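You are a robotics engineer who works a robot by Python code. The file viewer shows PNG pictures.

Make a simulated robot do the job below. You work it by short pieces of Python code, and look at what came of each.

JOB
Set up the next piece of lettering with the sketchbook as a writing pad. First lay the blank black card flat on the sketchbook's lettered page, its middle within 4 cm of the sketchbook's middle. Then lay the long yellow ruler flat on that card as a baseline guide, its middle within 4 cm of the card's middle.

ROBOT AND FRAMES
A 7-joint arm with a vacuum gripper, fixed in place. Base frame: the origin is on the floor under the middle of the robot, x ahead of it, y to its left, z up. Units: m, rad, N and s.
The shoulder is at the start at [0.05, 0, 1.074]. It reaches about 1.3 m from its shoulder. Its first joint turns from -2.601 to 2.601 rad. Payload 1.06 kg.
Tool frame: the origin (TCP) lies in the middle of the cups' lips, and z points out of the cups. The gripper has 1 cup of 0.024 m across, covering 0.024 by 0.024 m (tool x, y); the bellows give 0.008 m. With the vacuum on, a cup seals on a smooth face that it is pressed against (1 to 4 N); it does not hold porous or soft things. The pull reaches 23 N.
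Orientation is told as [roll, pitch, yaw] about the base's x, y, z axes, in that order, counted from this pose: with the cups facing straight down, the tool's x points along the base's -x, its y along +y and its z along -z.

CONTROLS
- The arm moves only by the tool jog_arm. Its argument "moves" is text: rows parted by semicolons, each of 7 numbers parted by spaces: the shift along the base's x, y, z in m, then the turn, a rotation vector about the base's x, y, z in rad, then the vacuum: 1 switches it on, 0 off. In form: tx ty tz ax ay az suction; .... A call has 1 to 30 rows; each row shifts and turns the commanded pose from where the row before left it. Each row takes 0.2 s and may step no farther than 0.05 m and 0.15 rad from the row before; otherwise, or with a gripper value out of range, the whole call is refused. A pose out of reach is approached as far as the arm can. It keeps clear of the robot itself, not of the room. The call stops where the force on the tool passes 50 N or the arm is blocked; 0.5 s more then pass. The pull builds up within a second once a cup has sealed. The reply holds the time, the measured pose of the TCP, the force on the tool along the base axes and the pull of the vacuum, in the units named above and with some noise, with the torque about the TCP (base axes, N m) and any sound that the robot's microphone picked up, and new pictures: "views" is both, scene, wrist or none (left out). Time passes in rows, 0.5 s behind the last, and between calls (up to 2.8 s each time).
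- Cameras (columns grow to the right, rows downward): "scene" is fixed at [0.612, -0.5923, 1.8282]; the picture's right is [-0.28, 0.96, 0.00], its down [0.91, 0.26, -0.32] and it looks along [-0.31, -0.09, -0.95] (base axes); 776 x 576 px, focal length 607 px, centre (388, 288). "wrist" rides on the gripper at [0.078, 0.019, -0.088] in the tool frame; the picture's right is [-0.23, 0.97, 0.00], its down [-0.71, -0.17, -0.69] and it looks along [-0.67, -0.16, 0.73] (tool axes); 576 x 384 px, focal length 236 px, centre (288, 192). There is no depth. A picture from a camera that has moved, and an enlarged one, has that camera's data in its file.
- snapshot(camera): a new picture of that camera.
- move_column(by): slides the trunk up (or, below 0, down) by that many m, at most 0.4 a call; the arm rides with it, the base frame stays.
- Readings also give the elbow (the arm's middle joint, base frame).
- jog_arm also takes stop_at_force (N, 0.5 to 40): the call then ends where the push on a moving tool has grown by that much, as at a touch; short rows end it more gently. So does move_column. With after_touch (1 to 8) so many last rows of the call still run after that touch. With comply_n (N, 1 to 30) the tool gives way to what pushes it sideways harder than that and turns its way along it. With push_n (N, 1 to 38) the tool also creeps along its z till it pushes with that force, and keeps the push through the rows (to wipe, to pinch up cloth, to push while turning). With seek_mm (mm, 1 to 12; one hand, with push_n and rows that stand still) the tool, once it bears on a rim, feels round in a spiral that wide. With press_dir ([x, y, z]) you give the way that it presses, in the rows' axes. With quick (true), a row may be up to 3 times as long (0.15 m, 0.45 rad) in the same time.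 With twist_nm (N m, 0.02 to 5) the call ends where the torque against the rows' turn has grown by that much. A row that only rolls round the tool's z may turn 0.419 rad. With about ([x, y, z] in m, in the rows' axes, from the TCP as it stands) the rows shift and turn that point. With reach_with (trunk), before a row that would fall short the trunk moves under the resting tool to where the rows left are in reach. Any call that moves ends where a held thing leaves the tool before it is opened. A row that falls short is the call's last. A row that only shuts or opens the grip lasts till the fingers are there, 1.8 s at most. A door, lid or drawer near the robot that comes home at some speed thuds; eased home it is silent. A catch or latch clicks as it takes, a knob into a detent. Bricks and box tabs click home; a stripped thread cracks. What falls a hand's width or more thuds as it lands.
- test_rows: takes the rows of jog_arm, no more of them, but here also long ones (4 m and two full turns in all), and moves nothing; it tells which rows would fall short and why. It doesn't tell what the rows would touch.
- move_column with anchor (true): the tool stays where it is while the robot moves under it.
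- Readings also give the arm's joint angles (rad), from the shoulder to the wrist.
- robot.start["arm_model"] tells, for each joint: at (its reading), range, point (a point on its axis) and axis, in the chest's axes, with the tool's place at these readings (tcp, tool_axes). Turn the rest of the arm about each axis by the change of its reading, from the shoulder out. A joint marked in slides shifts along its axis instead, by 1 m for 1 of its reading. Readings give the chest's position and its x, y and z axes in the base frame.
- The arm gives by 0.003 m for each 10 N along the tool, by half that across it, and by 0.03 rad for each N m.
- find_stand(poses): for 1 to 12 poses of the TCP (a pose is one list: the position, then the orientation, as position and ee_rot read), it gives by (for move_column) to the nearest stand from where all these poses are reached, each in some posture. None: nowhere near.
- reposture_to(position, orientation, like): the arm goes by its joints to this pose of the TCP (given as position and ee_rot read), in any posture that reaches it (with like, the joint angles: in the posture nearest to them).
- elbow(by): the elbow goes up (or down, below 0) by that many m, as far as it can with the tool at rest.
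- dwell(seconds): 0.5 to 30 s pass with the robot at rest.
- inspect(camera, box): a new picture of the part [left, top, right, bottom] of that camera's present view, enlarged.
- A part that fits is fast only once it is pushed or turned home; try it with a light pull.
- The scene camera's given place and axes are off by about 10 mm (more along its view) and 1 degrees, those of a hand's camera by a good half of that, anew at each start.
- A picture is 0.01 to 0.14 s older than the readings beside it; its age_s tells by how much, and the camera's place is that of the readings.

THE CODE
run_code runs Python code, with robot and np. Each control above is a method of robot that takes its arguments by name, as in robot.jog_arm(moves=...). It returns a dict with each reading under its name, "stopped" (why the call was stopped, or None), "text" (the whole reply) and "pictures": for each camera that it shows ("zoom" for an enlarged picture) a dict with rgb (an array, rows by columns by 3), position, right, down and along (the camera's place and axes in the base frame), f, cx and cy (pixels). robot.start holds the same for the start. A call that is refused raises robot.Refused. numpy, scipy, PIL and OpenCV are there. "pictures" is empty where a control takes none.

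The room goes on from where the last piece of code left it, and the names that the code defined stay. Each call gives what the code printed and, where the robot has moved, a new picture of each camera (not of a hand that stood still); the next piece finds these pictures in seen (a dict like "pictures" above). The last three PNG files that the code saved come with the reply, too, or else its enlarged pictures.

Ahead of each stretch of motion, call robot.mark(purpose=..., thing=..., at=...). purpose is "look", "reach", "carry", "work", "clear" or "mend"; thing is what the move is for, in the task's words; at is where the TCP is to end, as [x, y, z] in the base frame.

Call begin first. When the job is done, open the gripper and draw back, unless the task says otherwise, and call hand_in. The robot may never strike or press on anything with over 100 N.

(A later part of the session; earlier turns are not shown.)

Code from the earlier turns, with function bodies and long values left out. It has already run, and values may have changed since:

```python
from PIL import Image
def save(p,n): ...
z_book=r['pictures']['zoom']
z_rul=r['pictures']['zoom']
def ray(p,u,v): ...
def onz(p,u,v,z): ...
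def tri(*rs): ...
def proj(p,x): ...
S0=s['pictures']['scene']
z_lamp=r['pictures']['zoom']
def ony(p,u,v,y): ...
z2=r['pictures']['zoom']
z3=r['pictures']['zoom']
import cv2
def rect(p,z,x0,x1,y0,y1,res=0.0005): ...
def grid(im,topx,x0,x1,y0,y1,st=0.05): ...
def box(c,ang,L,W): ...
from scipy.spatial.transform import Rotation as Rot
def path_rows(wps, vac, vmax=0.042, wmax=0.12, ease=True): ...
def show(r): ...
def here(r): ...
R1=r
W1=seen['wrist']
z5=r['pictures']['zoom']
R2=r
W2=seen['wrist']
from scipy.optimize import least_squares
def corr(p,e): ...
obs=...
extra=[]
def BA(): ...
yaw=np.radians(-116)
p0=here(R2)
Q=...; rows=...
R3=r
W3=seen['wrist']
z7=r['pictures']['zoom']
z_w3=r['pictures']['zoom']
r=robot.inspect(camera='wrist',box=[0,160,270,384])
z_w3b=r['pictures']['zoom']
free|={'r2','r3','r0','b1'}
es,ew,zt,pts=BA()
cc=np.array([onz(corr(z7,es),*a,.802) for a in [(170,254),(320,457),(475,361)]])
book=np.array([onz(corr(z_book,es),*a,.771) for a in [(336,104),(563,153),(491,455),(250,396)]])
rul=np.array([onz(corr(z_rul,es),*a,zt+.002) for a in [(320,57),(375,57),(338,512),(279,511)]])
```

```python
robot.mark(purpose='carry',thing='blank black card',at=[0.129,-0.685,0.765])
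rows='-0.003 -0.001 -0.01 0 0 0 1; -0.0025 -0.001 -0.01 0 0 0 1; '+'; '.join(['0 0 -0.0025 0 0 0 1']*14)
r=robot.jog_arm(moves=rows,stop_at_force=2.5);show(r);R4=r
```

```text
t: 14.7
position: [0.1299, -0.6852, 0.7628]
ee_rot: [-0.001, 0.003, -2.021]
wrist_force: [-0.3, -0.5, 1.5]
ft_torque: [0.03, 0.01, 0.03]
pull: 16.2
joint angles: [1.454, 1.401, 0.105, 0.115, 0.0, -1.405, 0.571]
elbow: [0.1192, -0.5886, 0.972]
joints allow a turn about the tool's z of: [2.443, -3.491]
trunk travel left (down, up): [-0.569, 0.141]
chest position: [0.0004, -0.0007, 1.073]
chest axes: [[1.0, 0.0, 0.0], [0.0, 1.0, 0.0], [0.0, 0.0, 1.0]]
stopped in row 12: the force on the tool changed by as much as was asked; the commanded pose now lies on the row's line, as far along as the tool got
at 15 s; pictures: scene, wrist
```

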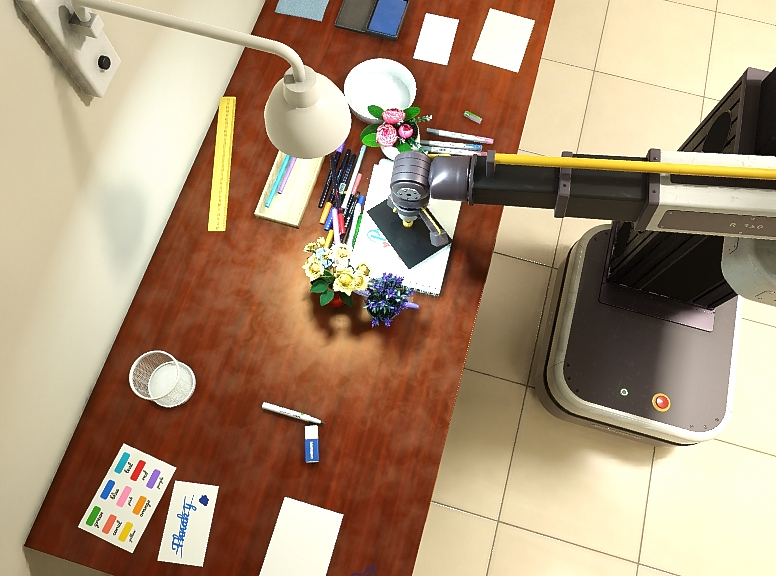

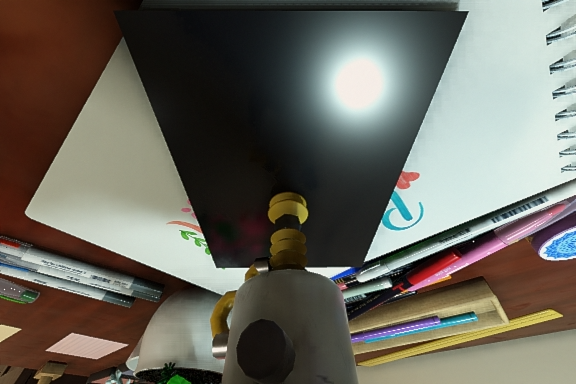

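```python
W4=seen['wrist']
r=robot.dwell(seconds=0.5);show(r)
r=robot.inspect(camera='scene',box=[350,170,470,280]); z8=r['pictures']['zoom']; save(z8,'a.png')
r=robot.inspect(camera='wrist',box=[0,0,345,230]); z_w4=r['pictures']['zoom']; save(z_w4,'b.png')
r=robot.inspect(camera='wrist',box=[336,224,576,384]); z_w4b=r['pictures']['zoom']; save(z_w4b,'c.png')
print(tri(ray(corr(z_w3b,ew),116,32),ray(corr(W4,ew),22,215)))
for z in (.763,.767,.771):
    C2=np.array([onz(corr(W4,ew),*a,z) for a in [(115,11),(468,11),(361,267),(218,268)]]);print(z,C2.mean(0),[np.linalg.norm(C2[i]-C2[(i+1)%4]) for i in range(4)])
```

```text
t: 15.2
position: [0.1299, -0.6852, 0.7628]
ee_rot: [-0.001, 0.003, -2.021]
wrist_force: [-0.3, 0.2, 0.8]
mean force: [-0.36, 0.38, 0.83]
ft_torque: [-0.03, 0.03, 0.01]
pull: 16.5
joint angles: [1.454, 1.401, 0.105, 0.115, 0.0, -1.405, 0.571]
elbow: [0.1192, -0.5886, 0.972]
trunk travel left (down, up): [-0.569, 0.141]
chest position: [0.0004, -0.0007, 1.0731]
chest axes: [[1.0, 0.0, 0.0], [0.0, 1.0, 0.0], [0.0, 0.0, 1.0]]
(array([-0.0035, -0.5978,  0.7633]), [0.00020078971217456917, 0.00020078971217425316])
0.763 [ 0.1299 -0.6856  0.763 ] [np.float64(0.11188100471406552), np.float64(0.15675542223785965), np.float64(0.11007505675095652), np.float64(0.15800604789841516)]
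0.767 [ 0.1323 -0.6827  0.767 ] [np.float64(0.10711474947670066), np.float64(0.1500774669036543), np.float64(0.1053857369054356), np.float64(0.15127481452009653)]
0.771 [ 0.1346 -0.6798  0.771 ] [np.float64(0.10234849423933579), np.float64(0.14339951156944905), np.float64(0.10069641705991478), np.float64(0.1445435811417778)]
at 15 s; pictures: scene, wrist, a.png, b.png, c.png
```

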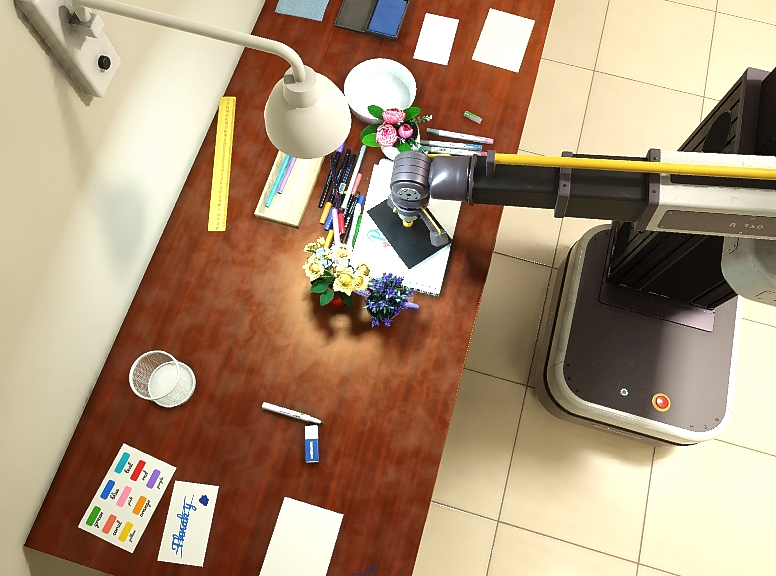

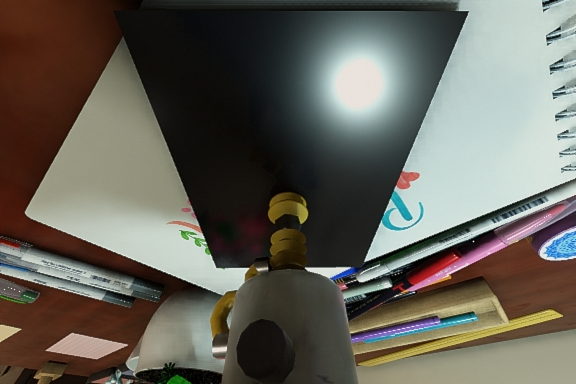

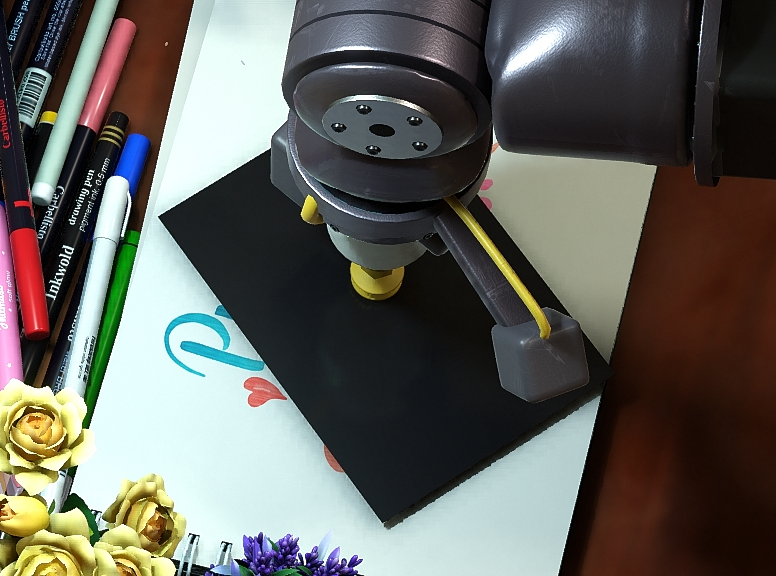

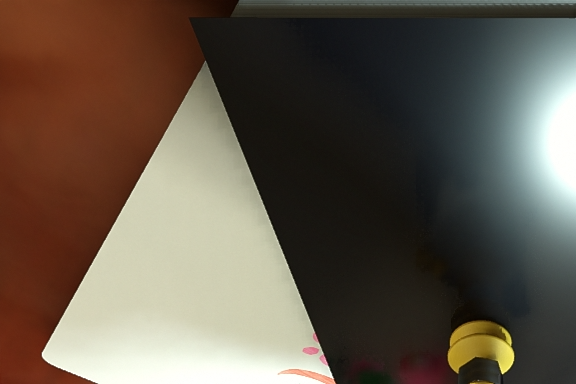

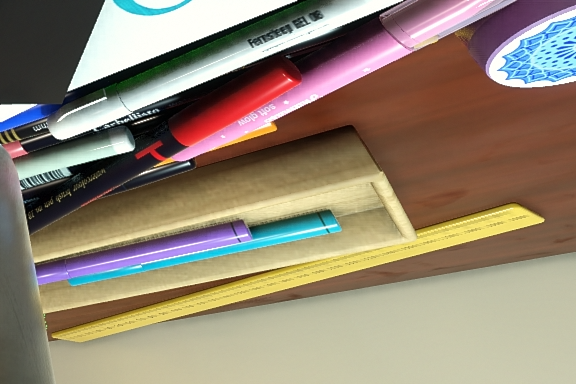

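```python
robot.mark(purpose='carry',thing='blank black card',at=[0.130,-0.687,0.758])
rows='0 -0.002 -0.001 0 0 0 1; '+'; '.join(['0 0 -0.001 0 0 0 1']*7)
r=robot.jog_arm(moves=rows,stop_at_force=3.5);show(r);R5=r
r=robot.inspect(camera='scene',box=[350,170,470,280]); z8=r['pictures']['zoom']; save(z8,'a.png')
```

```text
t: 16.2
position: [0.1308, -0.6859, 0.7638]
ee_rot: [-0.001, 0.005, -2.021]
wrist_force: [-0.6, 1.3, 0.1]
ft_torque: [-0.01, 0.0, 0.0]
pull: 16.6
joint angles: [1.454, 1.401, 0.106, 0.115, 0.0, -1.407, 0.571]
elbow: [0.1185, -0.5887, 0.9754]
joints allow a turn about the tool's z of: [2.443, -3.491]
trunk travel left (down, up): [-0.569, 0.141]
chest position: [0.0003, -0.0007, 1.0731]
chest axes: [[1.0, 0.0, 0.0], [0.0, 1.0, 0.0], [0.0, 0.0, 1.0]]
stopped in row 3: the force on the tool changed by as much as was asked; the commanded pose now lies on the row's line, as far along as the tool got
at 16 s; pictures: scene, wrist, a.png
```

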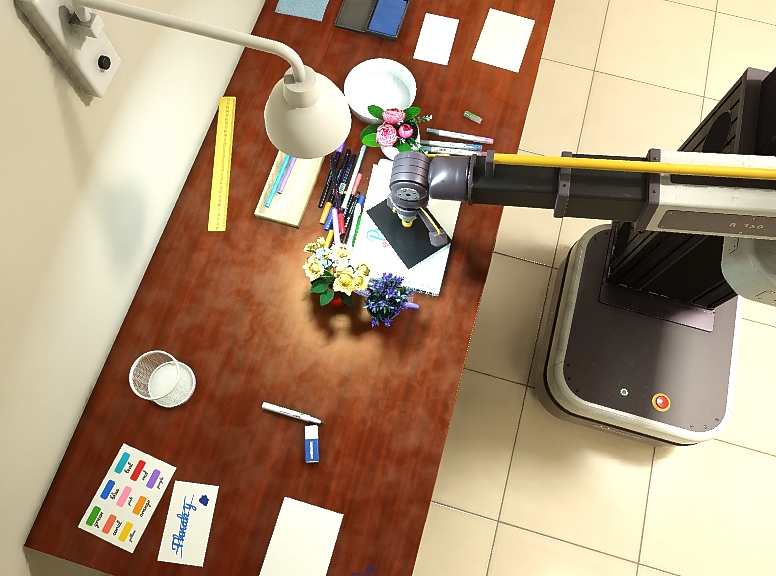

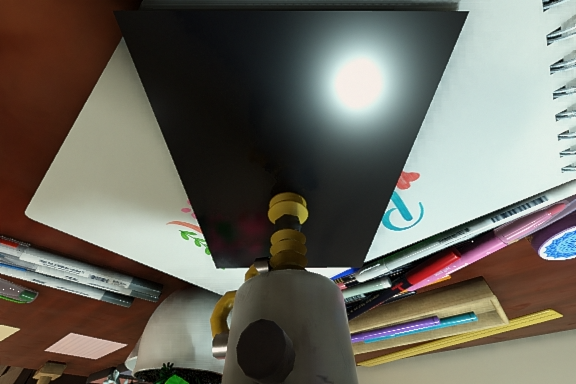

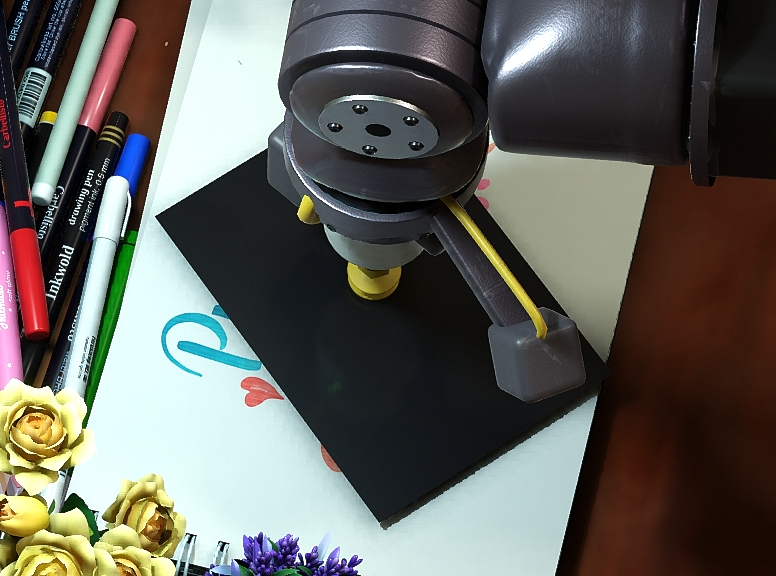

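```python
robot.mark(purpose='clear',thing='blank black card',at=[0.130,-0.686,0.80])
r=robot.jog_arm(moves='0 0 0 0 0 0 0; 0 0 0 0 0 0 0');show(r);R6=r
for h in (.08,.10,.12):
    print('box',h,[np.linalg.norm((onz(corr(z5,es),*a,.801+h)-R1['position'])[:2]) for a in [(226,425),(300,443)]],[ (onz(corr(z5,es),*a,.801+h)-R1['position'])[:2] for a in [(226,425),(300,443)]])
print('wrist dia',np.linalg.norm(onz(corr(z7,es),254,150,.995)-onz(corr(z7,es),397,150,.995)))
print('back edge',onz(corr(S0,es),25,546,zt),onz(corr(S0,es),265,0,zt),onz(corr(z_w3,ew),575,172,zt),onz(corr(z_w3,ew),200,252,zt))
print('sprig',tri(ray(corr(z2,es),381,320),ray(corr(z_w3b,ew),243,250)))
print('leaf',tri(ray(corr(z2,es),297,339),ray(corr(z_w3b,ew),328,257)))
print('bud',tri(ray(corr(z2,es),263,190),ray(corr(z_w3b,ew),305,367)))
print('redpen',tri(ray(corr(z3,es),258,452),ray(corr(z_w4b,ew),290,72)))
print('tray',tri(ray(corr(z_rul,es),437,452),ray(corr(z_w3,ew),352,160)))
p0=here(R6);yr=np.radians(-150)
rows,Q=path_rows([p0,[p0[0],p0[1]-.001,0.795,p0[3]],[0.118,-0.76,0.82,p0[3]],[0.105,-0.91,0.82,p0[3]-.12],[0.10,-1.078,0.795,yr]],0)
print(len(Q),robot.test_rows(moves=rows+'; 0 -0.012 -0.045 0 0 0 0')['text'])
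```

```text
t: 17.1
position: [0.1327, -0.6872, 0.7631]
ee_rot: [-0.001, 0.005, -2.021]
wrist_force: [-0.9, 0.2, 0.0]
mean force: [-0.4, 0.94, 0.11]
ft_torque: [0.04, 0.01, 0.01]
pull: 0.0
joint angles: [1.452, 1.403, 0.106, 0.115, 0.0, -1.407, 0.572]
elbow: [0.1179, -0.5887, 0.9757]
joints allow a turn about the tool's z of: [2.443, -3.491]
trunk travel left (down, up): [-0.569, 0.141]
chest position: [0.0004, -0.0008, 1.0731]
chest axes: [[1.0, 0.0, 0.0], [0.0, 1.0, 0.0001], [0.0, -0.0001, 1.0]]
box 0.08 [np.float64(0.04349325634728491), np.float64(0.04294525126783462)] [array([ 0.0412, -0.0139]), array([0.0397, 0.0164])]
box 0.1 [np.float64(0.04415721738329766), np.float64(0.04341923738564729)] [array([ 0.0419, -0.0138]), array([0.0404, 0.0159])]
box 0.12 [np.float64(0.044822741403275496), np.float64(0.04390845624083386)] [array([ 0.0427, -0.0138]), array([0.0412, 0.0153])]
wrist dia 0.06744359164204648
back edge [ 0.8694 -1.1436  0.7516] [-0.3256 -1.1487  0.7516] [ 0.2904 -1.1345  0.7516] [ 0.0715 -1.133   0.7516]
sprig (array([ 0.0109, -0.6791,  0.8323]), [0.00021672689879104225, 0.00021672689879111034])
leaf (array([ 0.0262, -0.707 ,  0.8305]), [0.0003845047069424778, 0.00038450470694228675])
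bud (array([-0.0131, -0.7323,  0.8596]), [0.00011028398389241847, 0.00011028398389240109])
redpen (array([ 0.1849, -0.8015,  0.7659]), [0.0009172051611726366, 0.0009172051611727027])
tray (array([ 0.1926, -0.9811,  0.769 ]), [0.0006509788453958362, 0.0006509788453958159])
14 every row is in reach
at 17 s; pictures: scene, wrist
```

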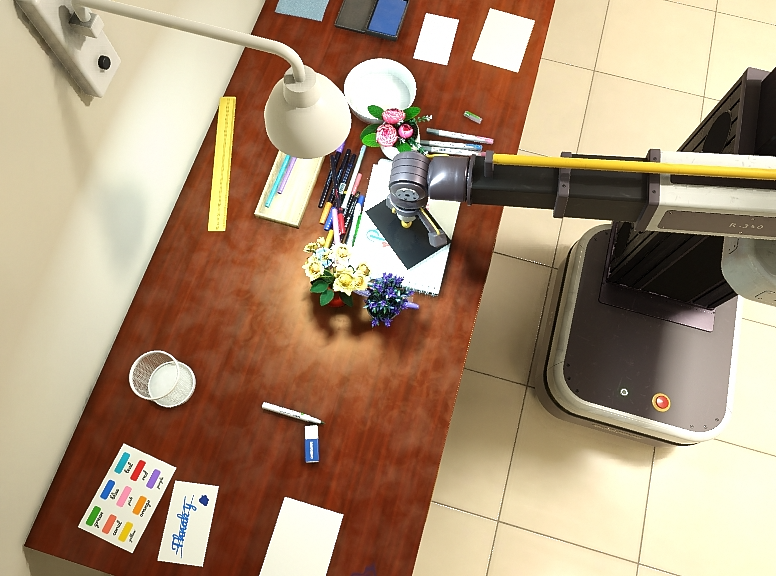

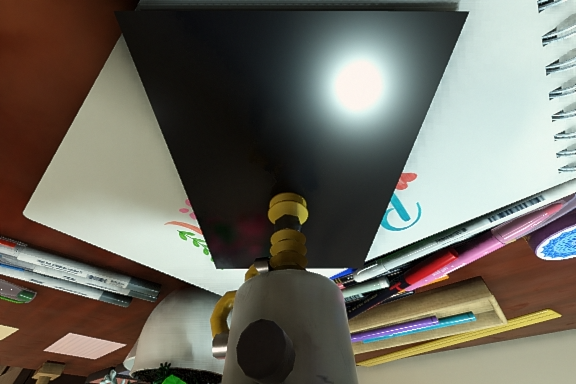

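```python
robot.mark(purpose='clear',thing='blank black card',at=[0.132,-0.688,0.803])
r=robot.jog_arm(moves='0 0 0.006 0 0 0 0; 0 0 0.016 0 0 0 0; 0 -0.002 0.018 0 0 0 0');show(r);R7=r
r=robot.inspect(camera='scene',box=[340,130,520,300]); z9=r['pictures']['zoom']; save(z9,'a.png')
```

```text
t: 18.2
position: [0.1304, -0.6893, 0.8033]
ee_rot: [-0.001, 0.005, -2.021]
wrist_force: [-1.0, 0.1, -0.1]
ft_torque: [0.01, -0.01, -0.01]
pull: 0.2
joint angles: [1.456, 1.459, 0.105, 0.113, 0.0, -1.463, 0.569]
elbow: [0.1192, -0.5897, 1.0082]
joints allow a turn about the tool's z of: [2.443, -3.491]
trunk travel left (down, up): [-0.569, 0.141]
chest position: [0.0004, -0.0008, 1.0731]
chest axes: [[1.0, 0.0, 0.0], [0.0, 1.0, 0.0001], [0.0, -0.0001, 1.0]]
at 18 s; pictures: scene, wrist, a.png
```

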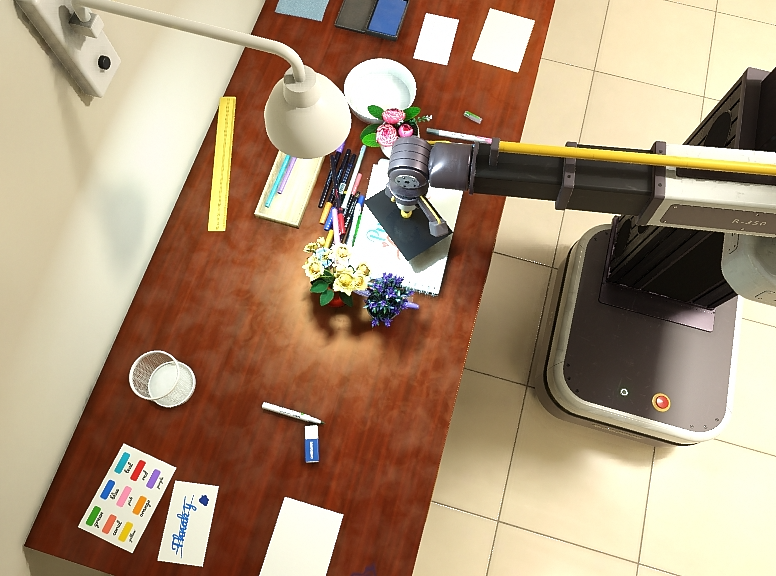

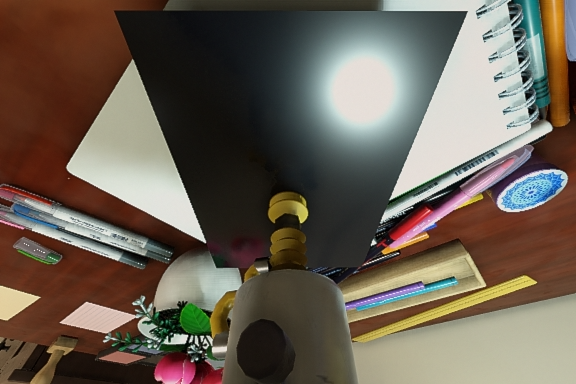

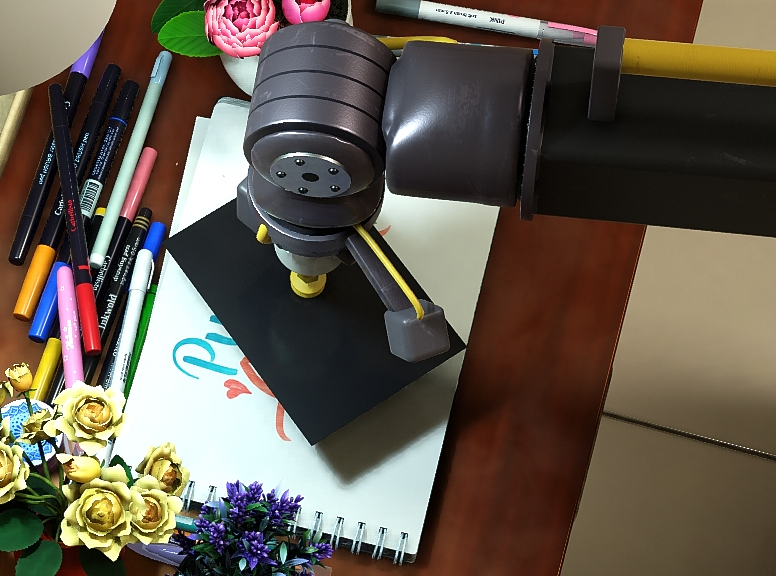

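```python
r=robot.inspect(camera='wrist',box=[240,165,336,229]); za=r['pictures']['zoom']; save(za,'a.png');print(r['text'])
r=robot.inspect(camera='scene',box=[375,185,455,245]); zb=r['pictures']['zoom']; save(zb,'b.png')
Image.fromarray(np.hstack([cv2.resize(p['rgb'][165:275,250:326],None,fx=4,fy=4,interpolation=cv2.INTER_CUBIC) for p in (W1,W2,W4,seen['wrist'])])).save('c.png')
```

```text
6.00 times; it has an f, cx and cy of its own
at 18 s; pictures: a.png, b.png, c.png
```

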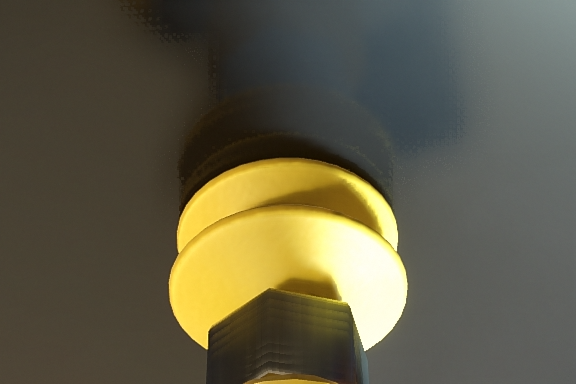

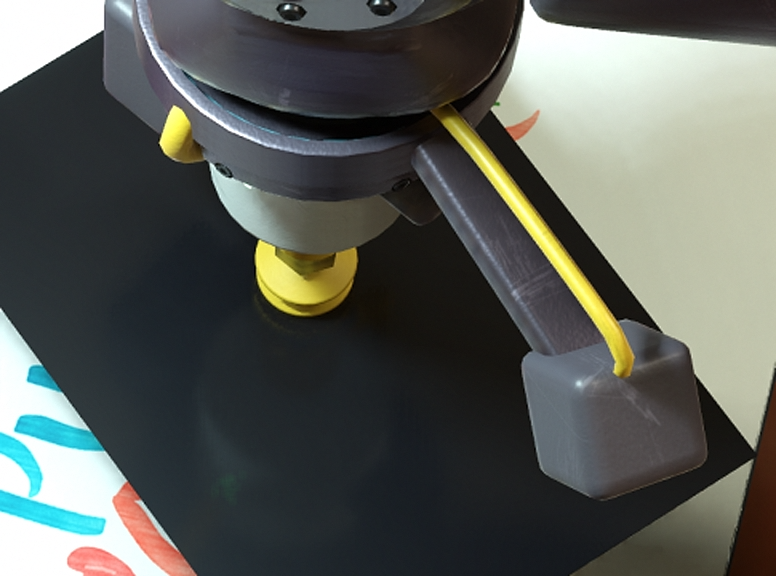

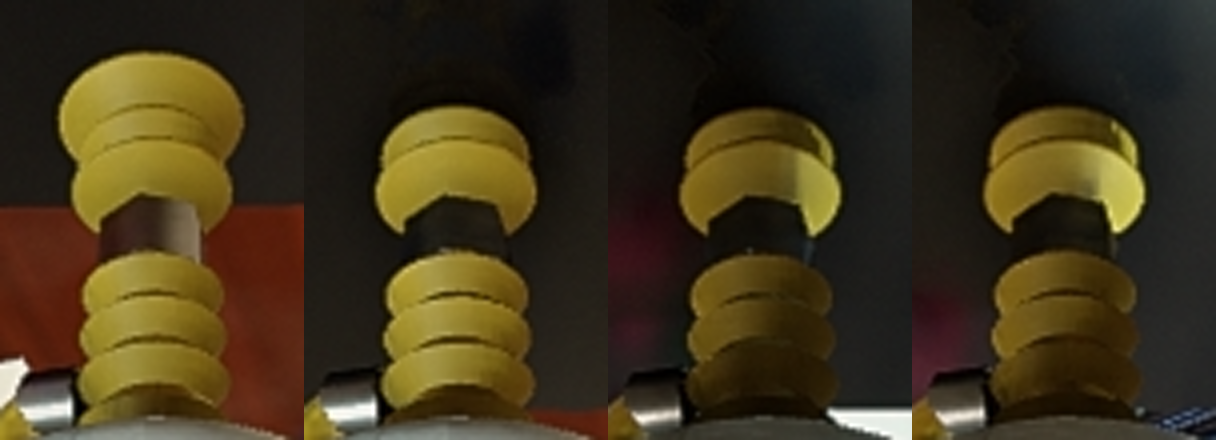

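```python
robot.mark(purpose='mend',thing='blank black card',at=[0.131,-0.687,0.757])
rows='0 0.001 -0.017 0 0 0 0; 0 0.001 -0.017 0 0 0 0; '+'; '.join(['0 0 -0.002 0 0 0 0']*3)
r=robot.jog_arm(moves=rows,stop_at_force=5);show(r)
r=robot.jog_arm(moves='; '.join(['0 0 0 0 0 0 0']*7),push_n=12);show(r);R8=r
r=robot.inspect(camera='wrist',box=[240,165,336,229]); save(r['pictures']['zoom'],'a.png')
r=robot.inspect(camera='scene',box=[350,170,470,280]); save(r['pictures']['zoom'],'b.png')
```

```text
t: 20.5
position: [0.1286, -0.6882, 0.7629]
ee_rot: [-0.001, 0.003, -2.021]
wrist_force: [0.9, -0.5, 0.1]
ft_torque: [0.01, 0.01, 0.0]
pull: 0.0
joint angles: [1.456, 1.401, 0.106, 0.117, 0.0, -1.405, 0.571]
elbow: [0.1202, -0.5898, 0.9718]
joints allow a turn about the tool's z of: [2.443, -3.491]
trunk travel left (down, up): [-0.569, 0.141]
chest position: [0.0004, -0.0008, 1.0731]
chest axes: [[1.0, 0.0, 0.0], [0.0, 1.0, 0.0], [0.0, 0.0, 1.0]]
t: 22.1
position: [0.13, -0.6867, 0.755]
ee_rot: [-0.001, 0.003, -2.021]
wrist_force: [0.2, -1.3, 10.4]
mean force: [-0.16, -0.72, 5.09]
ft_torque: [0.03, 0.0, -0.03]
pull: 0.0
joint angles: [1.456, 1.391, 0.108, 0.117, 0.0, -1.395, 0.571]
elbow: [0.1153, -0.5915, 0.9646]
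joints allow a turn about the tool's z of: [2.443, -3.491]
trunk travel left (down, up): [-0.569, 0.141]
chest position: [0.0003, -0.0002, 1.0732]
chest axes: [[1.0, 0.0, 0.0001], [0.0, 1.0, -0.0006], [-0.0001, 0.0006, 1.0]]
at 22 s; pictures: scene, wrist, a.png, b.png
```

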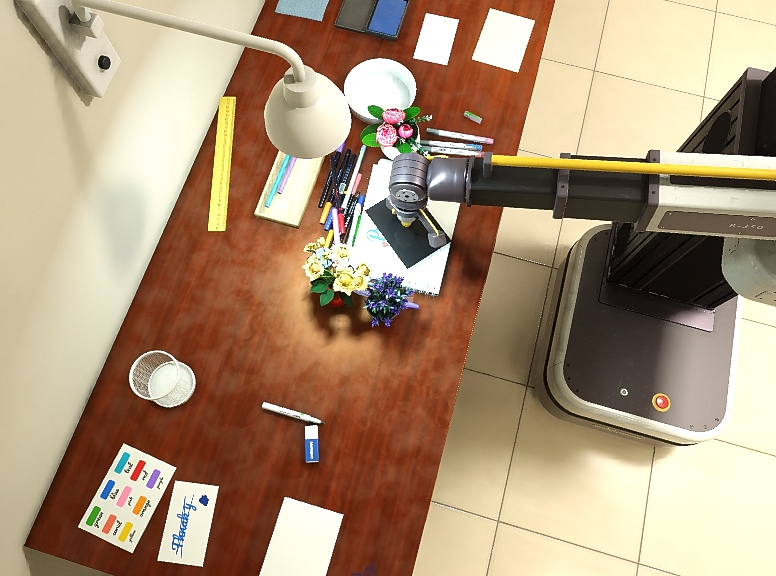

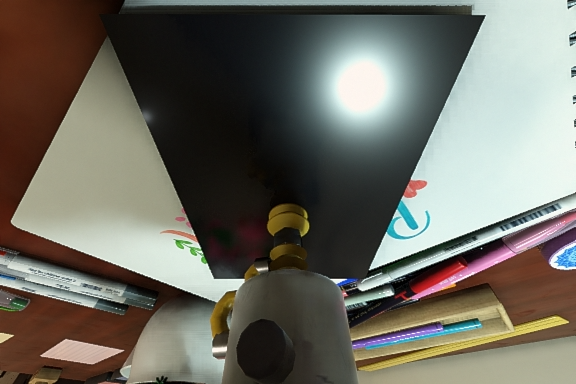

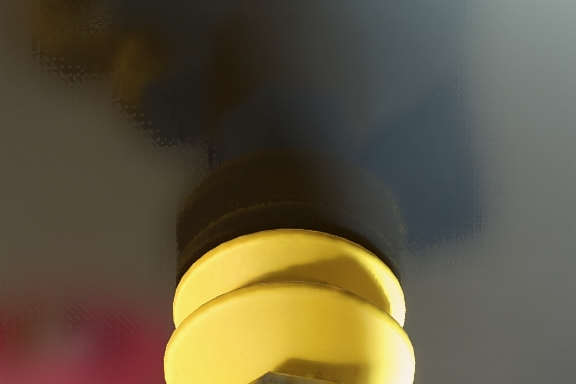

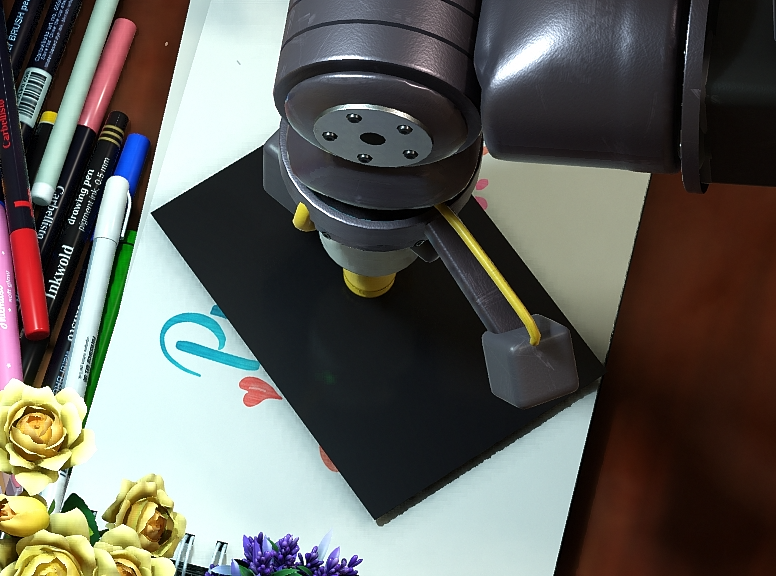

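```python
robot.mark(purpose='mend',thing='blank black card',at=[0.130,-0.687,0.769])
r=robot.jog_arm(moves='0 0 0.006 0 0 0 0; 0 0 0.006 0 0 0 0');show(r)
ax=np.array([-np.sin(np.radians(140)),np.cos(np.radians(140)),0])
def tilt_rows(t0,t1,n,dz=0,vac=0):
    th=np.radians(np.linspace(t0,t1,n+1))
    return '; '.join('0 0 %.5f %.5f %.5f 0 %d'%(0.012*(np.sin(b)-np.sin(a))+dz/n,*(ax[:2]*(b-a)),vac) for a,b in zip(th[:-1],th[1:]))
rows=tilt_rows(0,24,8,dz=0.764-r['position'][2])
print(robot.test_rows(moves=rows)['text'])
r=robot.jog_arm(moves=rows,stop_at_force=8);show(r);R9=r
r=robot.inspect(camera='wrist',box=[240,160,336,224]); save(r['pictures']['zoom'],'a.png')
r=robot.inspect(camera='scene',box=[350,170,470,280]); save(r['pictures']['zoom'],'b.png')
```

```text
t: 22.9
position: [0.13, -0.6879, 0.7632]
ee_rot: [-0.001, 0.005, -2.021]
wrist_force: [0.8, -0.9, 0.1]
ft_torque: [0.04, -0.01, -0.02]
pull: 0.2
joint angles: [1.454, 1.403, 0.106, 0.115, 0.0, -1.407, 0.571]
elbow: [0.1158, -0.5877, 0.9766]
joints allow a turn about the tool's z of: [2.443, -3.491]
trunk travel left (down, up): [-0.569, 0.141]
chest position: [0.0004, -0.0007, 1.073]
chest axes: [[1.0, -0.0001, 0.0], [0.0001, 1.0, 0.0], [0.0, 0.0, 1.0]]
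every row is in reach
t: 25.1
position: [0.1297, -0.6887, 0.7686]
ee_rot: [0.405, -0.096, -2.044]
wrist_force: [-0.1, 0.4, -0.9]
ft_torque: [0.0, 0.02, -0.02]
pull: 0.0
joint angles: [1.539, 1.372, 0.082, 0.091, 0.344, -1.11, 0.372]
elbow: [0.0686, -0.5397, 0.9618]
joints allow a turn about the tool's z of: [2.618, -3.316]
trunk travel left (down, up): [-0.569, 0.141]
chest position: [0.0004, -0.0008, 1.0731]
chest axes: [[1.0, 0.0, 0.0], [0.0, 1.0, 0.0001], [0.0, -0.0001, 1.0]]
at 25 s; pictures: scene, wrist, a.png, b.png
```

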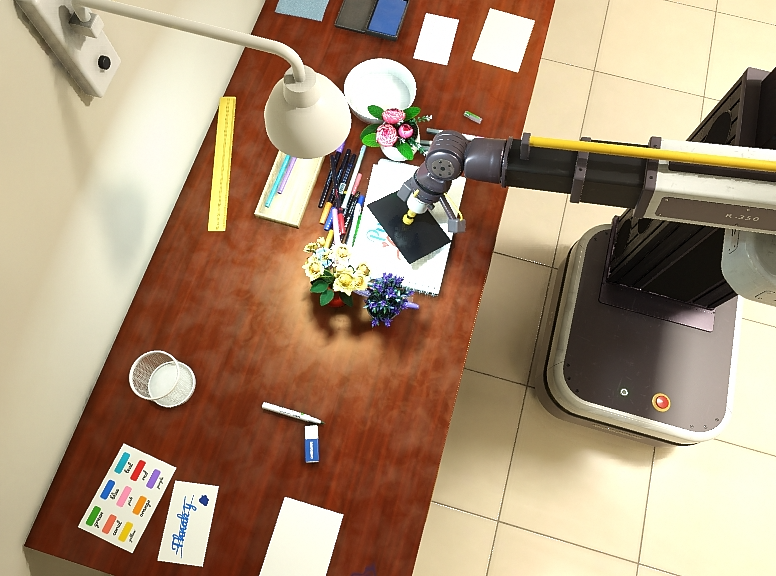

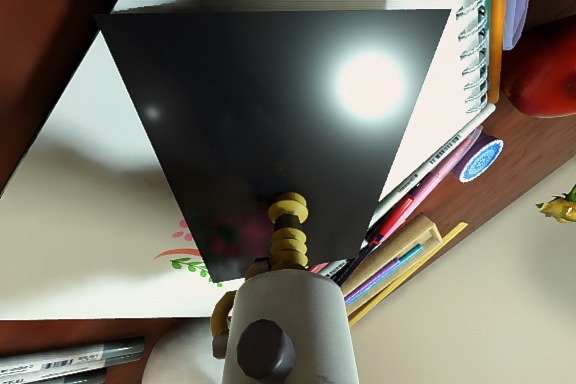

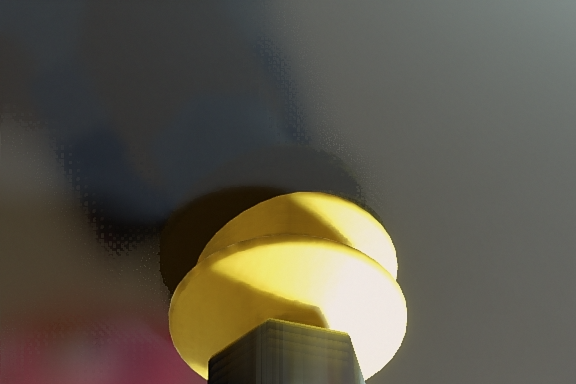

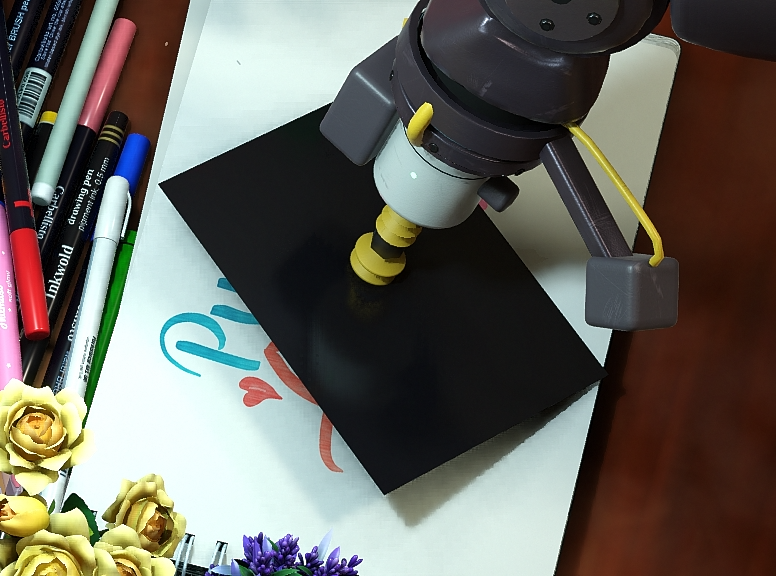

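```python
W9=seen['wrist']
def toolR(r): return Rot.from_euler('xyz',r['ee_rot']).as_matrix()@np.diag([-1,1,-1])
def card_pose(W,r,uv):
    Wc=corr(W,ew);Rt=toolR(r);T=np.array(r['position'])
    loc=np.array([[-.074,-.0525,0],[-.074,.0525,0],[.074,.0525,0],[.074,-.0525,0]])
    Ru=Rt@np.diag([-1,1,-1])
    def res(x):
        P=T+(Ru@(x[:3]+Rot.from_rotvec(x[3:]).apply(loc)).T).T
        return np.concatenate([proj(Wc,p)-q for p,q in zip(P,uv) if q is not None])
    o=least_squares(res,[0,0,.005,0,0,-.24],x_scale=.01)
    Rc=Rot.from_rotvec(o.x[3:]);n=Rc.apply([0,0,1])
    print('cup on card',Rc.inv().apply(np.array([0,0,(n@o.x[:3])/n[2]])-o.x[:3])*1000,'h on axis %.2f mm'%(1000*(n@o.x[:3])/n[2]),'tilt %.1f'%np.degrees(np.arccos(n[2])),'yaw %.1f'%np.degrees(o.x[5]),'res',np.abs(o.fun).max().round(2),'world',T+Ru@o.x[:3],'wtilt %.1f'%np.degrees(np.arccos((Ru@n)[2])))
card_pose(W2,R2,[(115,11),(468,11),(361,267),(219,268)])
card_pose(W4,R4,[(115,11),(468,11),(361,267),(218,268)])
card_pose(W4,R4,[(114,10),(466,11),(360,267),(217,268)])
card_pose(W4,R4,[(102,14),(486,15),(364,278),(213,278)])
card_pose(W9,R9,[(94,14),(451,9),(358,257),(213,281)])
```

```text
cup on card [ 5.2166 -1.8013 -0.    ] h on axis 4.21 mm tilt 0.2 yaw -13.7 res 1.7 world [ 0.5529 -0.5725  0.755 ] wtilt 0.3
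cup on card [ 4.9055 -0.4177  0.    ] h on axis 5.80 mm tilt 0.3 yaw -13.9 res 0.97 world [ 0.1334 -0.6817  0.7686] wtilt 0.4
cup on card [ 4.9888  0.1094 -0.    ] h on axis 5.65 mm tilt 0.4 yaw -14.0 res 1.02 world [ 0.133  -0.6813  0.7685] wtilt 0.5
cup on card [ 4.9175 -0.4951  0.    ] h on axis 13.83 mm tilt 0.2 yaw -14.1 res 1.21 world [ 0.1334 -0.6818  0.7766] wtilt 0.0
cup on card [3.9993 0.2048 0.    ] h on axis 8.82 mm tilt 10.0 yaw -13.8 res 1.08 world [ 0.1294 -0.6832  0.7766] wtilt 13.8
at 25 s; pictures: none, as the robot has not moved
```

```python
e=np.array([np.cos(np.radians(320)),np.sin(np.radians(320)),0]);ez=np.array([0,0,1.])
T0=np.array(R9['position']);E=T0-0.0547*e;E[2]=0.7635
def tcp_for(al,th,sd,rad=0.012):
    al,th=np.radians([al,th]);P=E+sd*(np.cos(al)*e+np.sin(al)*ez)
    n=-np.sin(th)*e+np.cos(th)*ez;t=np.cos(th)*e+np.sin(th)*ez
    return P-0.005*n-rad*t
def rows_from(seq,vac=0):
    return '; '.join('%.5f %.5f %.5f %.5f %.5f 0 %d'%(*(b[0]-a[0]),*(ax[:2]*np.radians(b[1]-a[1])),vac) for a,b in zip(seq[:-1],seq[1:]))
seq=[(T0,24)]
for f in np.linspace(0,1,9)[1:]: seq.append((tcp_for(13+f*35,24+f*30,.0653),24+f*30))
for sd in np.linspace(.0653,.095,7)[1:]: seq.append((tcp_for(48,54,sd),54))
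rows=rows_from(seq);t=robot.test_rows(moves=rows)['text'];print(t,seq[-1])
if 'every row' in t:
    robot.mark(purpose='mend',thing='blank black card',at=list(map(float,seq[-1][0])))
    r=robot.jog_arm(moves=rows);show(r);R10=r
    r=robot.inspect(camera='scene',box=[340,130,520,300]); z10=r['pictures']['zoom'];save(z10,'b.png')
```

```text
every row is in reach (array([ 0.1342, -0.6925,  0.8215]), 54)
t: 28.4
position: [0.1335, -0.6917, 0.8227]
ee_rot: [0.925, -0.197, -2.122]
wrist_force: [1.3, 0.0, 0.3]
ft_torque: [0.03, 0.0, 0.01]
pull: 0.1
joint angles: [1.63, 1.342, 0.059, 0.068, 0.948, -0.925, -0.042]
elbow: [0.0205, -0.494, 0.9582]
joints allow a turn about the tool's z of: [2.967, -2.967]
trunk travel left (down, up): [-0.569, 0.141]
chest position: [0.0004, -0.0008, 1.0731]
chest axes: [[1.0, 0.0, 0.0], [0.0, 1.0, 0.0001], [0.0, -0.0001, 1.0]]
at 28 s; pictures: scene, wrist, b.png
```

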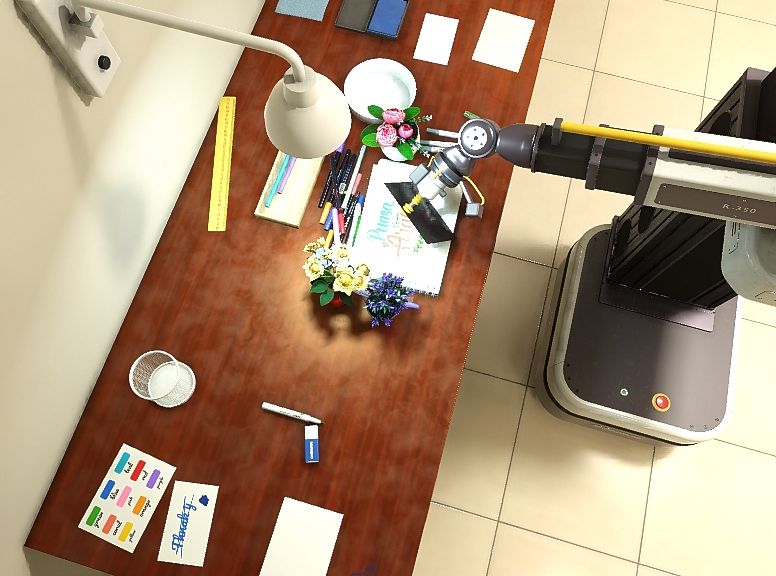

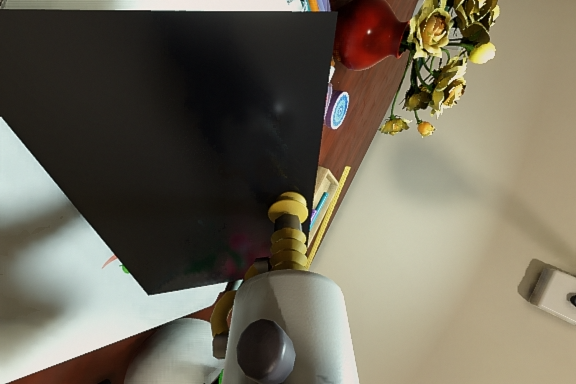

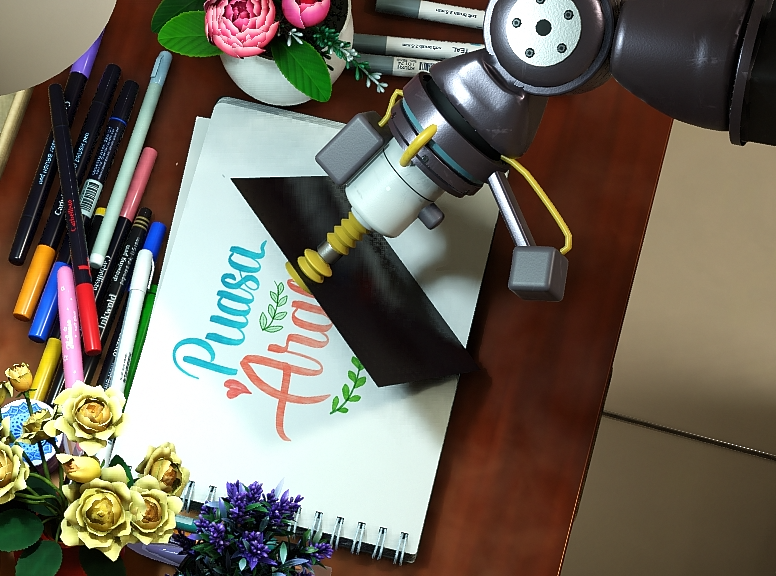

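```python
W10=seen['wrist']
loc=np.array([[-.074,-.0525,0],[-.074,.0525,0],[.074,.0525,0],[.074,-.0525,0]])
def fit_card(pts_,lines,x0):
    def P_(x): return x[:3]+Rot.from_rotvec(x[3:]).apply(loc)
    def res(x):
        P=P_(x);out=[]
        for p,i,uv,sg in pts_: out+=list((proj(p,P[i])-uv)/sg)
        for p,i,j,uv in lines:
            a,b=proj(p,P[i]),proj(p,P[j]);d=(b-a)/np.linalg.norm(b-a);w=np.array(uv)-a;out.append(d[0]*w[1]-d[1]*w[0])
        return np.array(out)
    o=least_squares(res,x0,x_scale=.01);print('res',o.fun.round(1));return P_(o.x)
x0=np.r_[0.114,-0.67,0.80,(Rot.from_rotvec(ax*.84)*Rot.from_euler('z',-130,degrees=True)).as_rotvec()]
Wc=corr(W10,ew);Sc=corr(z10,es)
P=fit_card([(Wc,1,(336.5,12),1),(Wc,3,(148,295),1),(Sc,0,(477,371),3),(Sc,1,(379,386),3),(Sc,2,(230,178),3)],[(Wc,0,1,(0,10)),(Wc,0,3,(0,116)),(Wc,1,2,(307.5,250))],x0)
bdir=np.cross(e,ez)
T=np.array(R10['position'])
print(P);print('a',(P-T0)@e*1000,'b',(P-T0)@bdir*1000)
th=np.radians(54);n=-np.sin(th)*e+np.cos(th)*ez;t=np.cos(th)*e+np.sin(th)*ez
top=(P[1]+P[2])/2;print('top edge rel cup: radial',(top-T)@t*1000,'axial',(top-T)@n*1000)
print('bud',tri(ray(Wc,426,129),ray(corr(z_book,es),181,317)),'small',tri(ray(Wc,396,126),ray(corr(z_book,es),155,335)),'bud2',tri(ray(Wc,484,54),ray(corr(z_book,es),231,389)),'big',tri(ray(Wc,452,90),ray(corr(z_book,es),237,347)))
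print('plate',tri(ray(Wc,530,300),ray(corr(z_lamp,es),205,112)),tri(ray(Wc,556,269),ray(corr(z_lamp,es),198,188)))
```

```text
res [-0.1 -0.1  0.4  0.3  1.9 -1.4  0.4 -0.4  0.6 -0.2  0.   0.6 -0.8]
[[ 0.1311 -0.5834  0.765 ]
 [ 0.1891 -0.6344  0.8363]
 [ 0.0914 -0.7455  0.8363]
 [ 0.0334 -0.6946  0.765 ]]
a [-66.5536  10.5508   7.1658 -69.9386] b [-81.5535 -79.7711  68.1902  66.4077]
top edge rel cup: radial 13.346984245216804 axial 4.729387555995475
bud (array([ 0.2493, -0.8156,  0.8635]), [0.0005048362978321844, 0.000504836297832205]) small (array([ 0.2548, -0.836 ,  0.8333]), [0.0005335622030527273, 0.0005335622030526938]) bud2 (array([ 0.2933, -0.7658,  0.8785]), [0.0008990482252238263, 0.0008990482252235489]) big (array([ 0.2625, -0.7712,  0.8704]), [0.0009198811563460414, 0.0009198811563457943])
plate (array([ 0.1619, -1.148 ,  1.1214]), [0.0025701742456011555, 0.0025701742456012092]) (array([ 0.2259, -1.1234,  1.1228]), [0.0024321054476648418, 0.002432105447664951])
at 28 s; pictures: none, as the robot has not moved
```

```python
E=T0-0.0682*e+((T-T0)@bdir)*bdir;E[2]=0.764
seq=[(T,54)]
for al,th_,rho in [(40.5,54,13.3),(37,54,13.3),(33,53,13),(30,52,10.5),(27,51,7),(23,50,4),(19,50,3),(15,50,2),(11,50,2),(8.5,50,2)]:
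    seq.append((tcp_for(al,th_,.105,rho/1000),th_))
for k in range(5): seq.append((seq[-1][0]+0.004*e,50))
print(np.array([q[0] for q in seq]))
rows=rows_from(seq);t=robot.test_rows(moves=rows)['text'];print(t)
if 'every row' in t:
    robot.mark(purpose='mend',thing='blank black card',at=list(map(float,seq[-1][0])))
    r=robot.jog_arm(moves=rows,stop_at_force=6);show(r);R11=r
    r=robot.inspect(camera='scene',box=[340,130,520,300]); z11=r['pictures']['zoom'];save(z11,'b.png')
```

```text
[[ 0.1335 -0.6917  0.8227]
 [ 0.1358 -0.6936  0.8185]
 [ 0.1389 -0.6962  0.8135]
 [ 0.1421 -0.6989  0.8078]
 [ 0.1453 -0.7016  0.8051]
 [ 0.1488 -0.7046  0.8031]
 [ 0.1526 -0.7077  0.7987]
 [ 0.1551 -0.7098  0.7927]
 [ 0.1572 -0.7116  0.7864]
 [ 0.1585 -0.7126  0.7793]
 [ 0.159  -0.7131  0.7748]
 [ 0.1621 -0.7157  0.7748]
 [ 0.1652 -0.7183  0.7748]
 [ 0.1682 -0.7209  0.7748]
 [ 0.1713 -0.7234  0.7748]
 [ 0.1744 -0.726   0.7748]]
every row is in reach
t: 32.4
position: [0.1757, -0.726, 0.7751]
ee_rot: [0.853, -0.189, -2.111]
wrist_force: [-1.1, 1.2, 2.5]
ft_torque: [0.13, 0.19, -0.06]
pull: 0.0
joint angles: [1.55, 1.3, 0.084, 0.091, 0.864, -0.852, 0.033]
elbow: [0.061, -0.5341, 0.9251]
joints allow a turn about the tool's z of: [2.967, -2.967]
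trunk travel left (down, up): [-0.569, 0.141]
chest position: [0.0003, -0.0006, 1.0731]
chest axes: [[1.0, -0.0001, 0.0001], [0.0001, 1.0, -0.0001], [-0.0001, 0.0001, 1.0]]
at 32 s; pictures: scene, wrist, b.png
```

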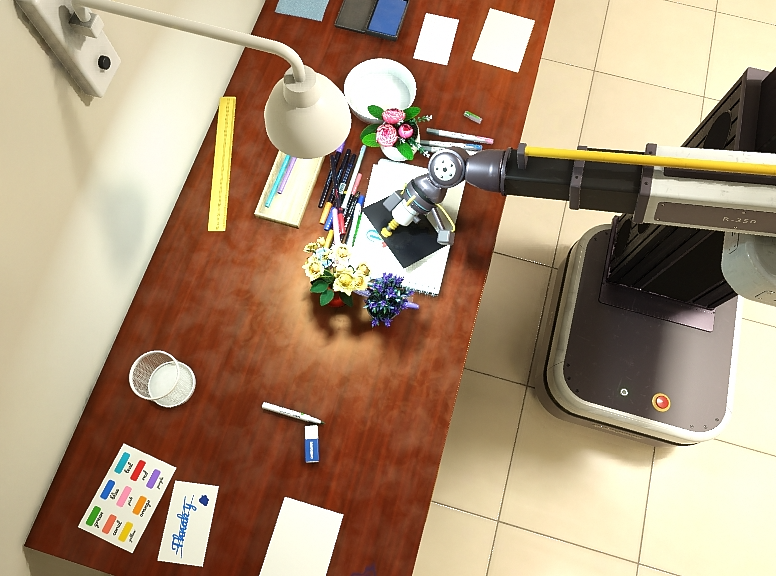

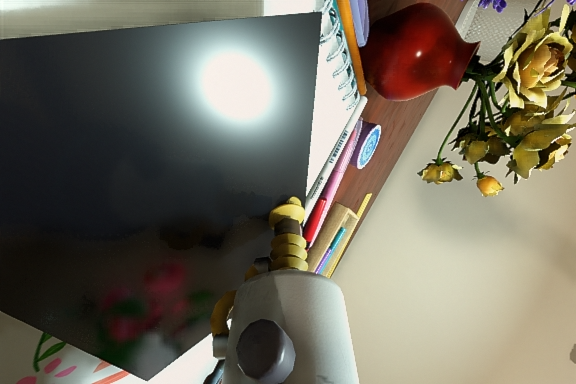

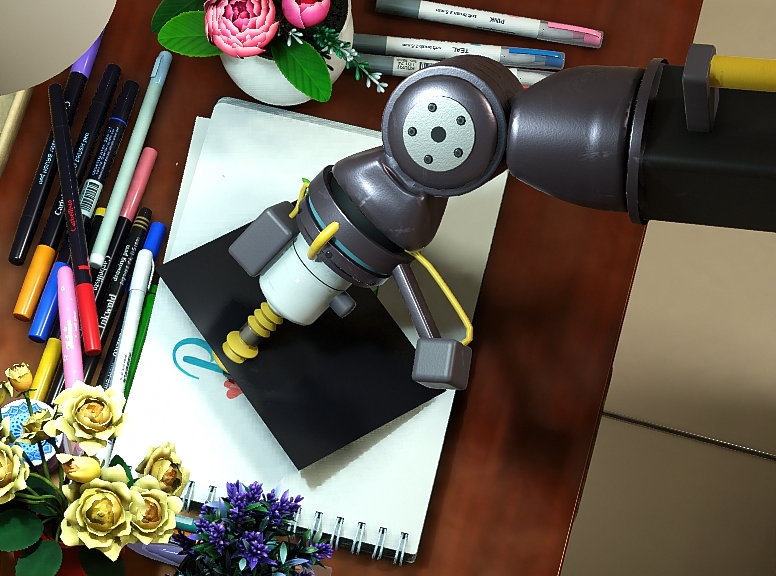

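```python
W11=seen['wrist']
x0=np.r_[0.14,-0.69,0.78,(Rot.from_rotvec(ax*.25)*Rot.from_euler('z',-130,degrees=True)).as_rotvec()]
Wc=corr(W11,ew);Sc=corr(z11,es)
P=fit_card([(Wc,1,(321,12),1),(Wc,3,(146,381),1),(Sc,0,(447,390),3),(Sc,1,(299,470),3),(Sc,2,(156,263),3)],[(Wc,0,1,(0,40)),(Wc,0,3,(0,311)),(Wc,1,2,(305,195))],x0)
T=np.array(R11['position'])
print(P,P.mean(0));print('a',(P-T0)@e*1000,'b',(P-T0)@bdir*1000)
th=np.radians(50);n=-np.sin(th)*e+np.cos(th)*ez;t=np.cos(th)*e+np.sin(th)*ez
top=(P[1]+P[2])/2;print('top edge rel cup: radial',(top-T)@t*1000,'axial',(top-T)@n*1000)
r=robot.inspect(camera='wrist',box=[240,180,336,244]); save(r['pictures']['zoom'],'a.png')
r=robot.inspect(camera='scene',box=[360,205,420,255]); save(r['pictures']['zoom'],'b.png')
```

```text
res [ 0.   0.3  0.2  0.3  0.8 -1.1  0.7 -1.1  0.5  0.8  0.2  0.3 -0.2]
[[ 0.1487 -0.5989  0.7655]
 [ 0.227  -0.666   0.7851]
 [ 0.1307 -0.7784  0.7846]
 [ 0.0524 -0.7112  0.7651]] [ 0.1397 -0.6886  0.7751]
a [-43.2001  59.9541  58.419  -44.7352] b [-81.0199 -79.8875  68.1038  66.9714]
top edge rel cup: radial 7.4680188672337415 axial 6.302294467731653
at 32 s; pictures: a.png, b.png
```

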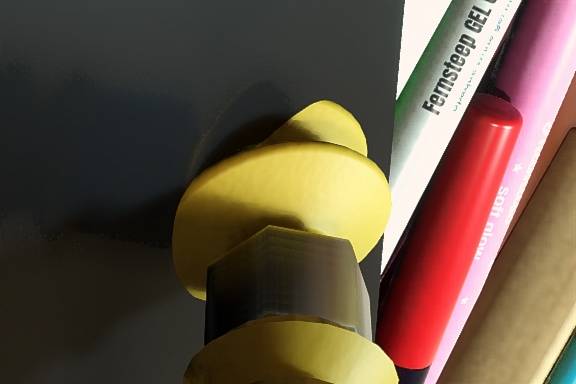

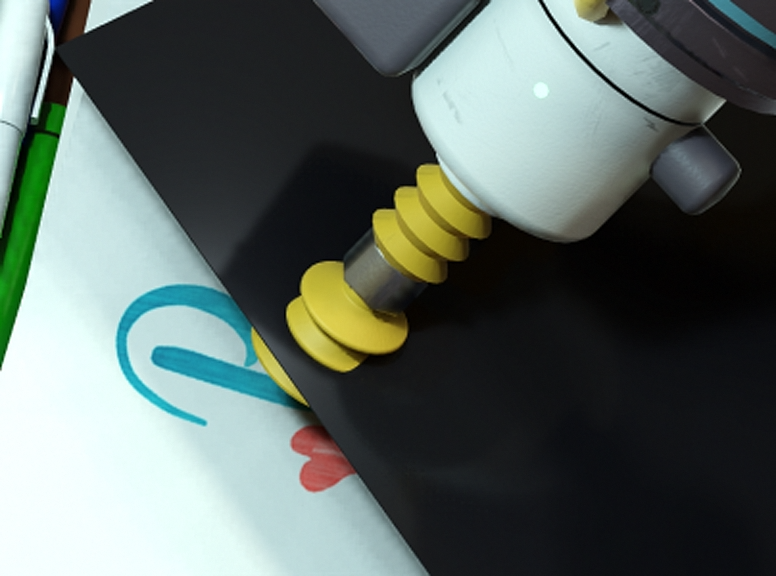

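```python
seq=[(T,50)]
for th_ in (46,42,38,35):
    a=np.radians(th_);p=T-e*(-5.5*np.sin(a)+7.5*np.cos(a)-0.6)/1000;p[2]=0.7655+0.012*np.sin(a);seq.append((p,th_))
for k in range(3): seq.append((seq[-1][0]+0.004*e,35))
rows=rows_from(seq)
robot.mark(purpose='mend',thing='blank black card',at=list(map(float,seq[-1][0])))
r=robot.jog_arm(moves=rows);show(r);R12=r
r=robot.inspect(camera='scene',box=[340,130,520,300]); z12=r['pictures']['zoom'];save(z12,'b.png')
r=robot.inspect(camera='wrist',box=[240,170,336,234]); save(r['pictures']['zoom'],'a.png')
```

```text
t: 34.3
position: [0.1813, -0.7329, 0.7718]
ee_rot: [0.592, -0.138, -2.068]
wrist_force: [0.0, 0.6, 0.0]
ft_torque: [0.0, 0.02, -0.04]
pull: 0.0
joint angles: [1.497, 1.356, 0.094, 0.103, 0.517, -0.972, 0.316]
elbow: [0.0889, -0.5586, 0.9491]
joints allow a turn about the tool's z of: [2.618, -3.316]
trunk travel left (down, up): [-0.569, 0.141]
chest position: [0.0003, -0.0008, 1.0731]
chest axes: [[1.0, 0.0, 0.0], [0.0, 1.0, 0.0001], [0.0, -0.0001, 1.0]]
at 34 s; pictures: scene, wrist, b.png, a.png
```

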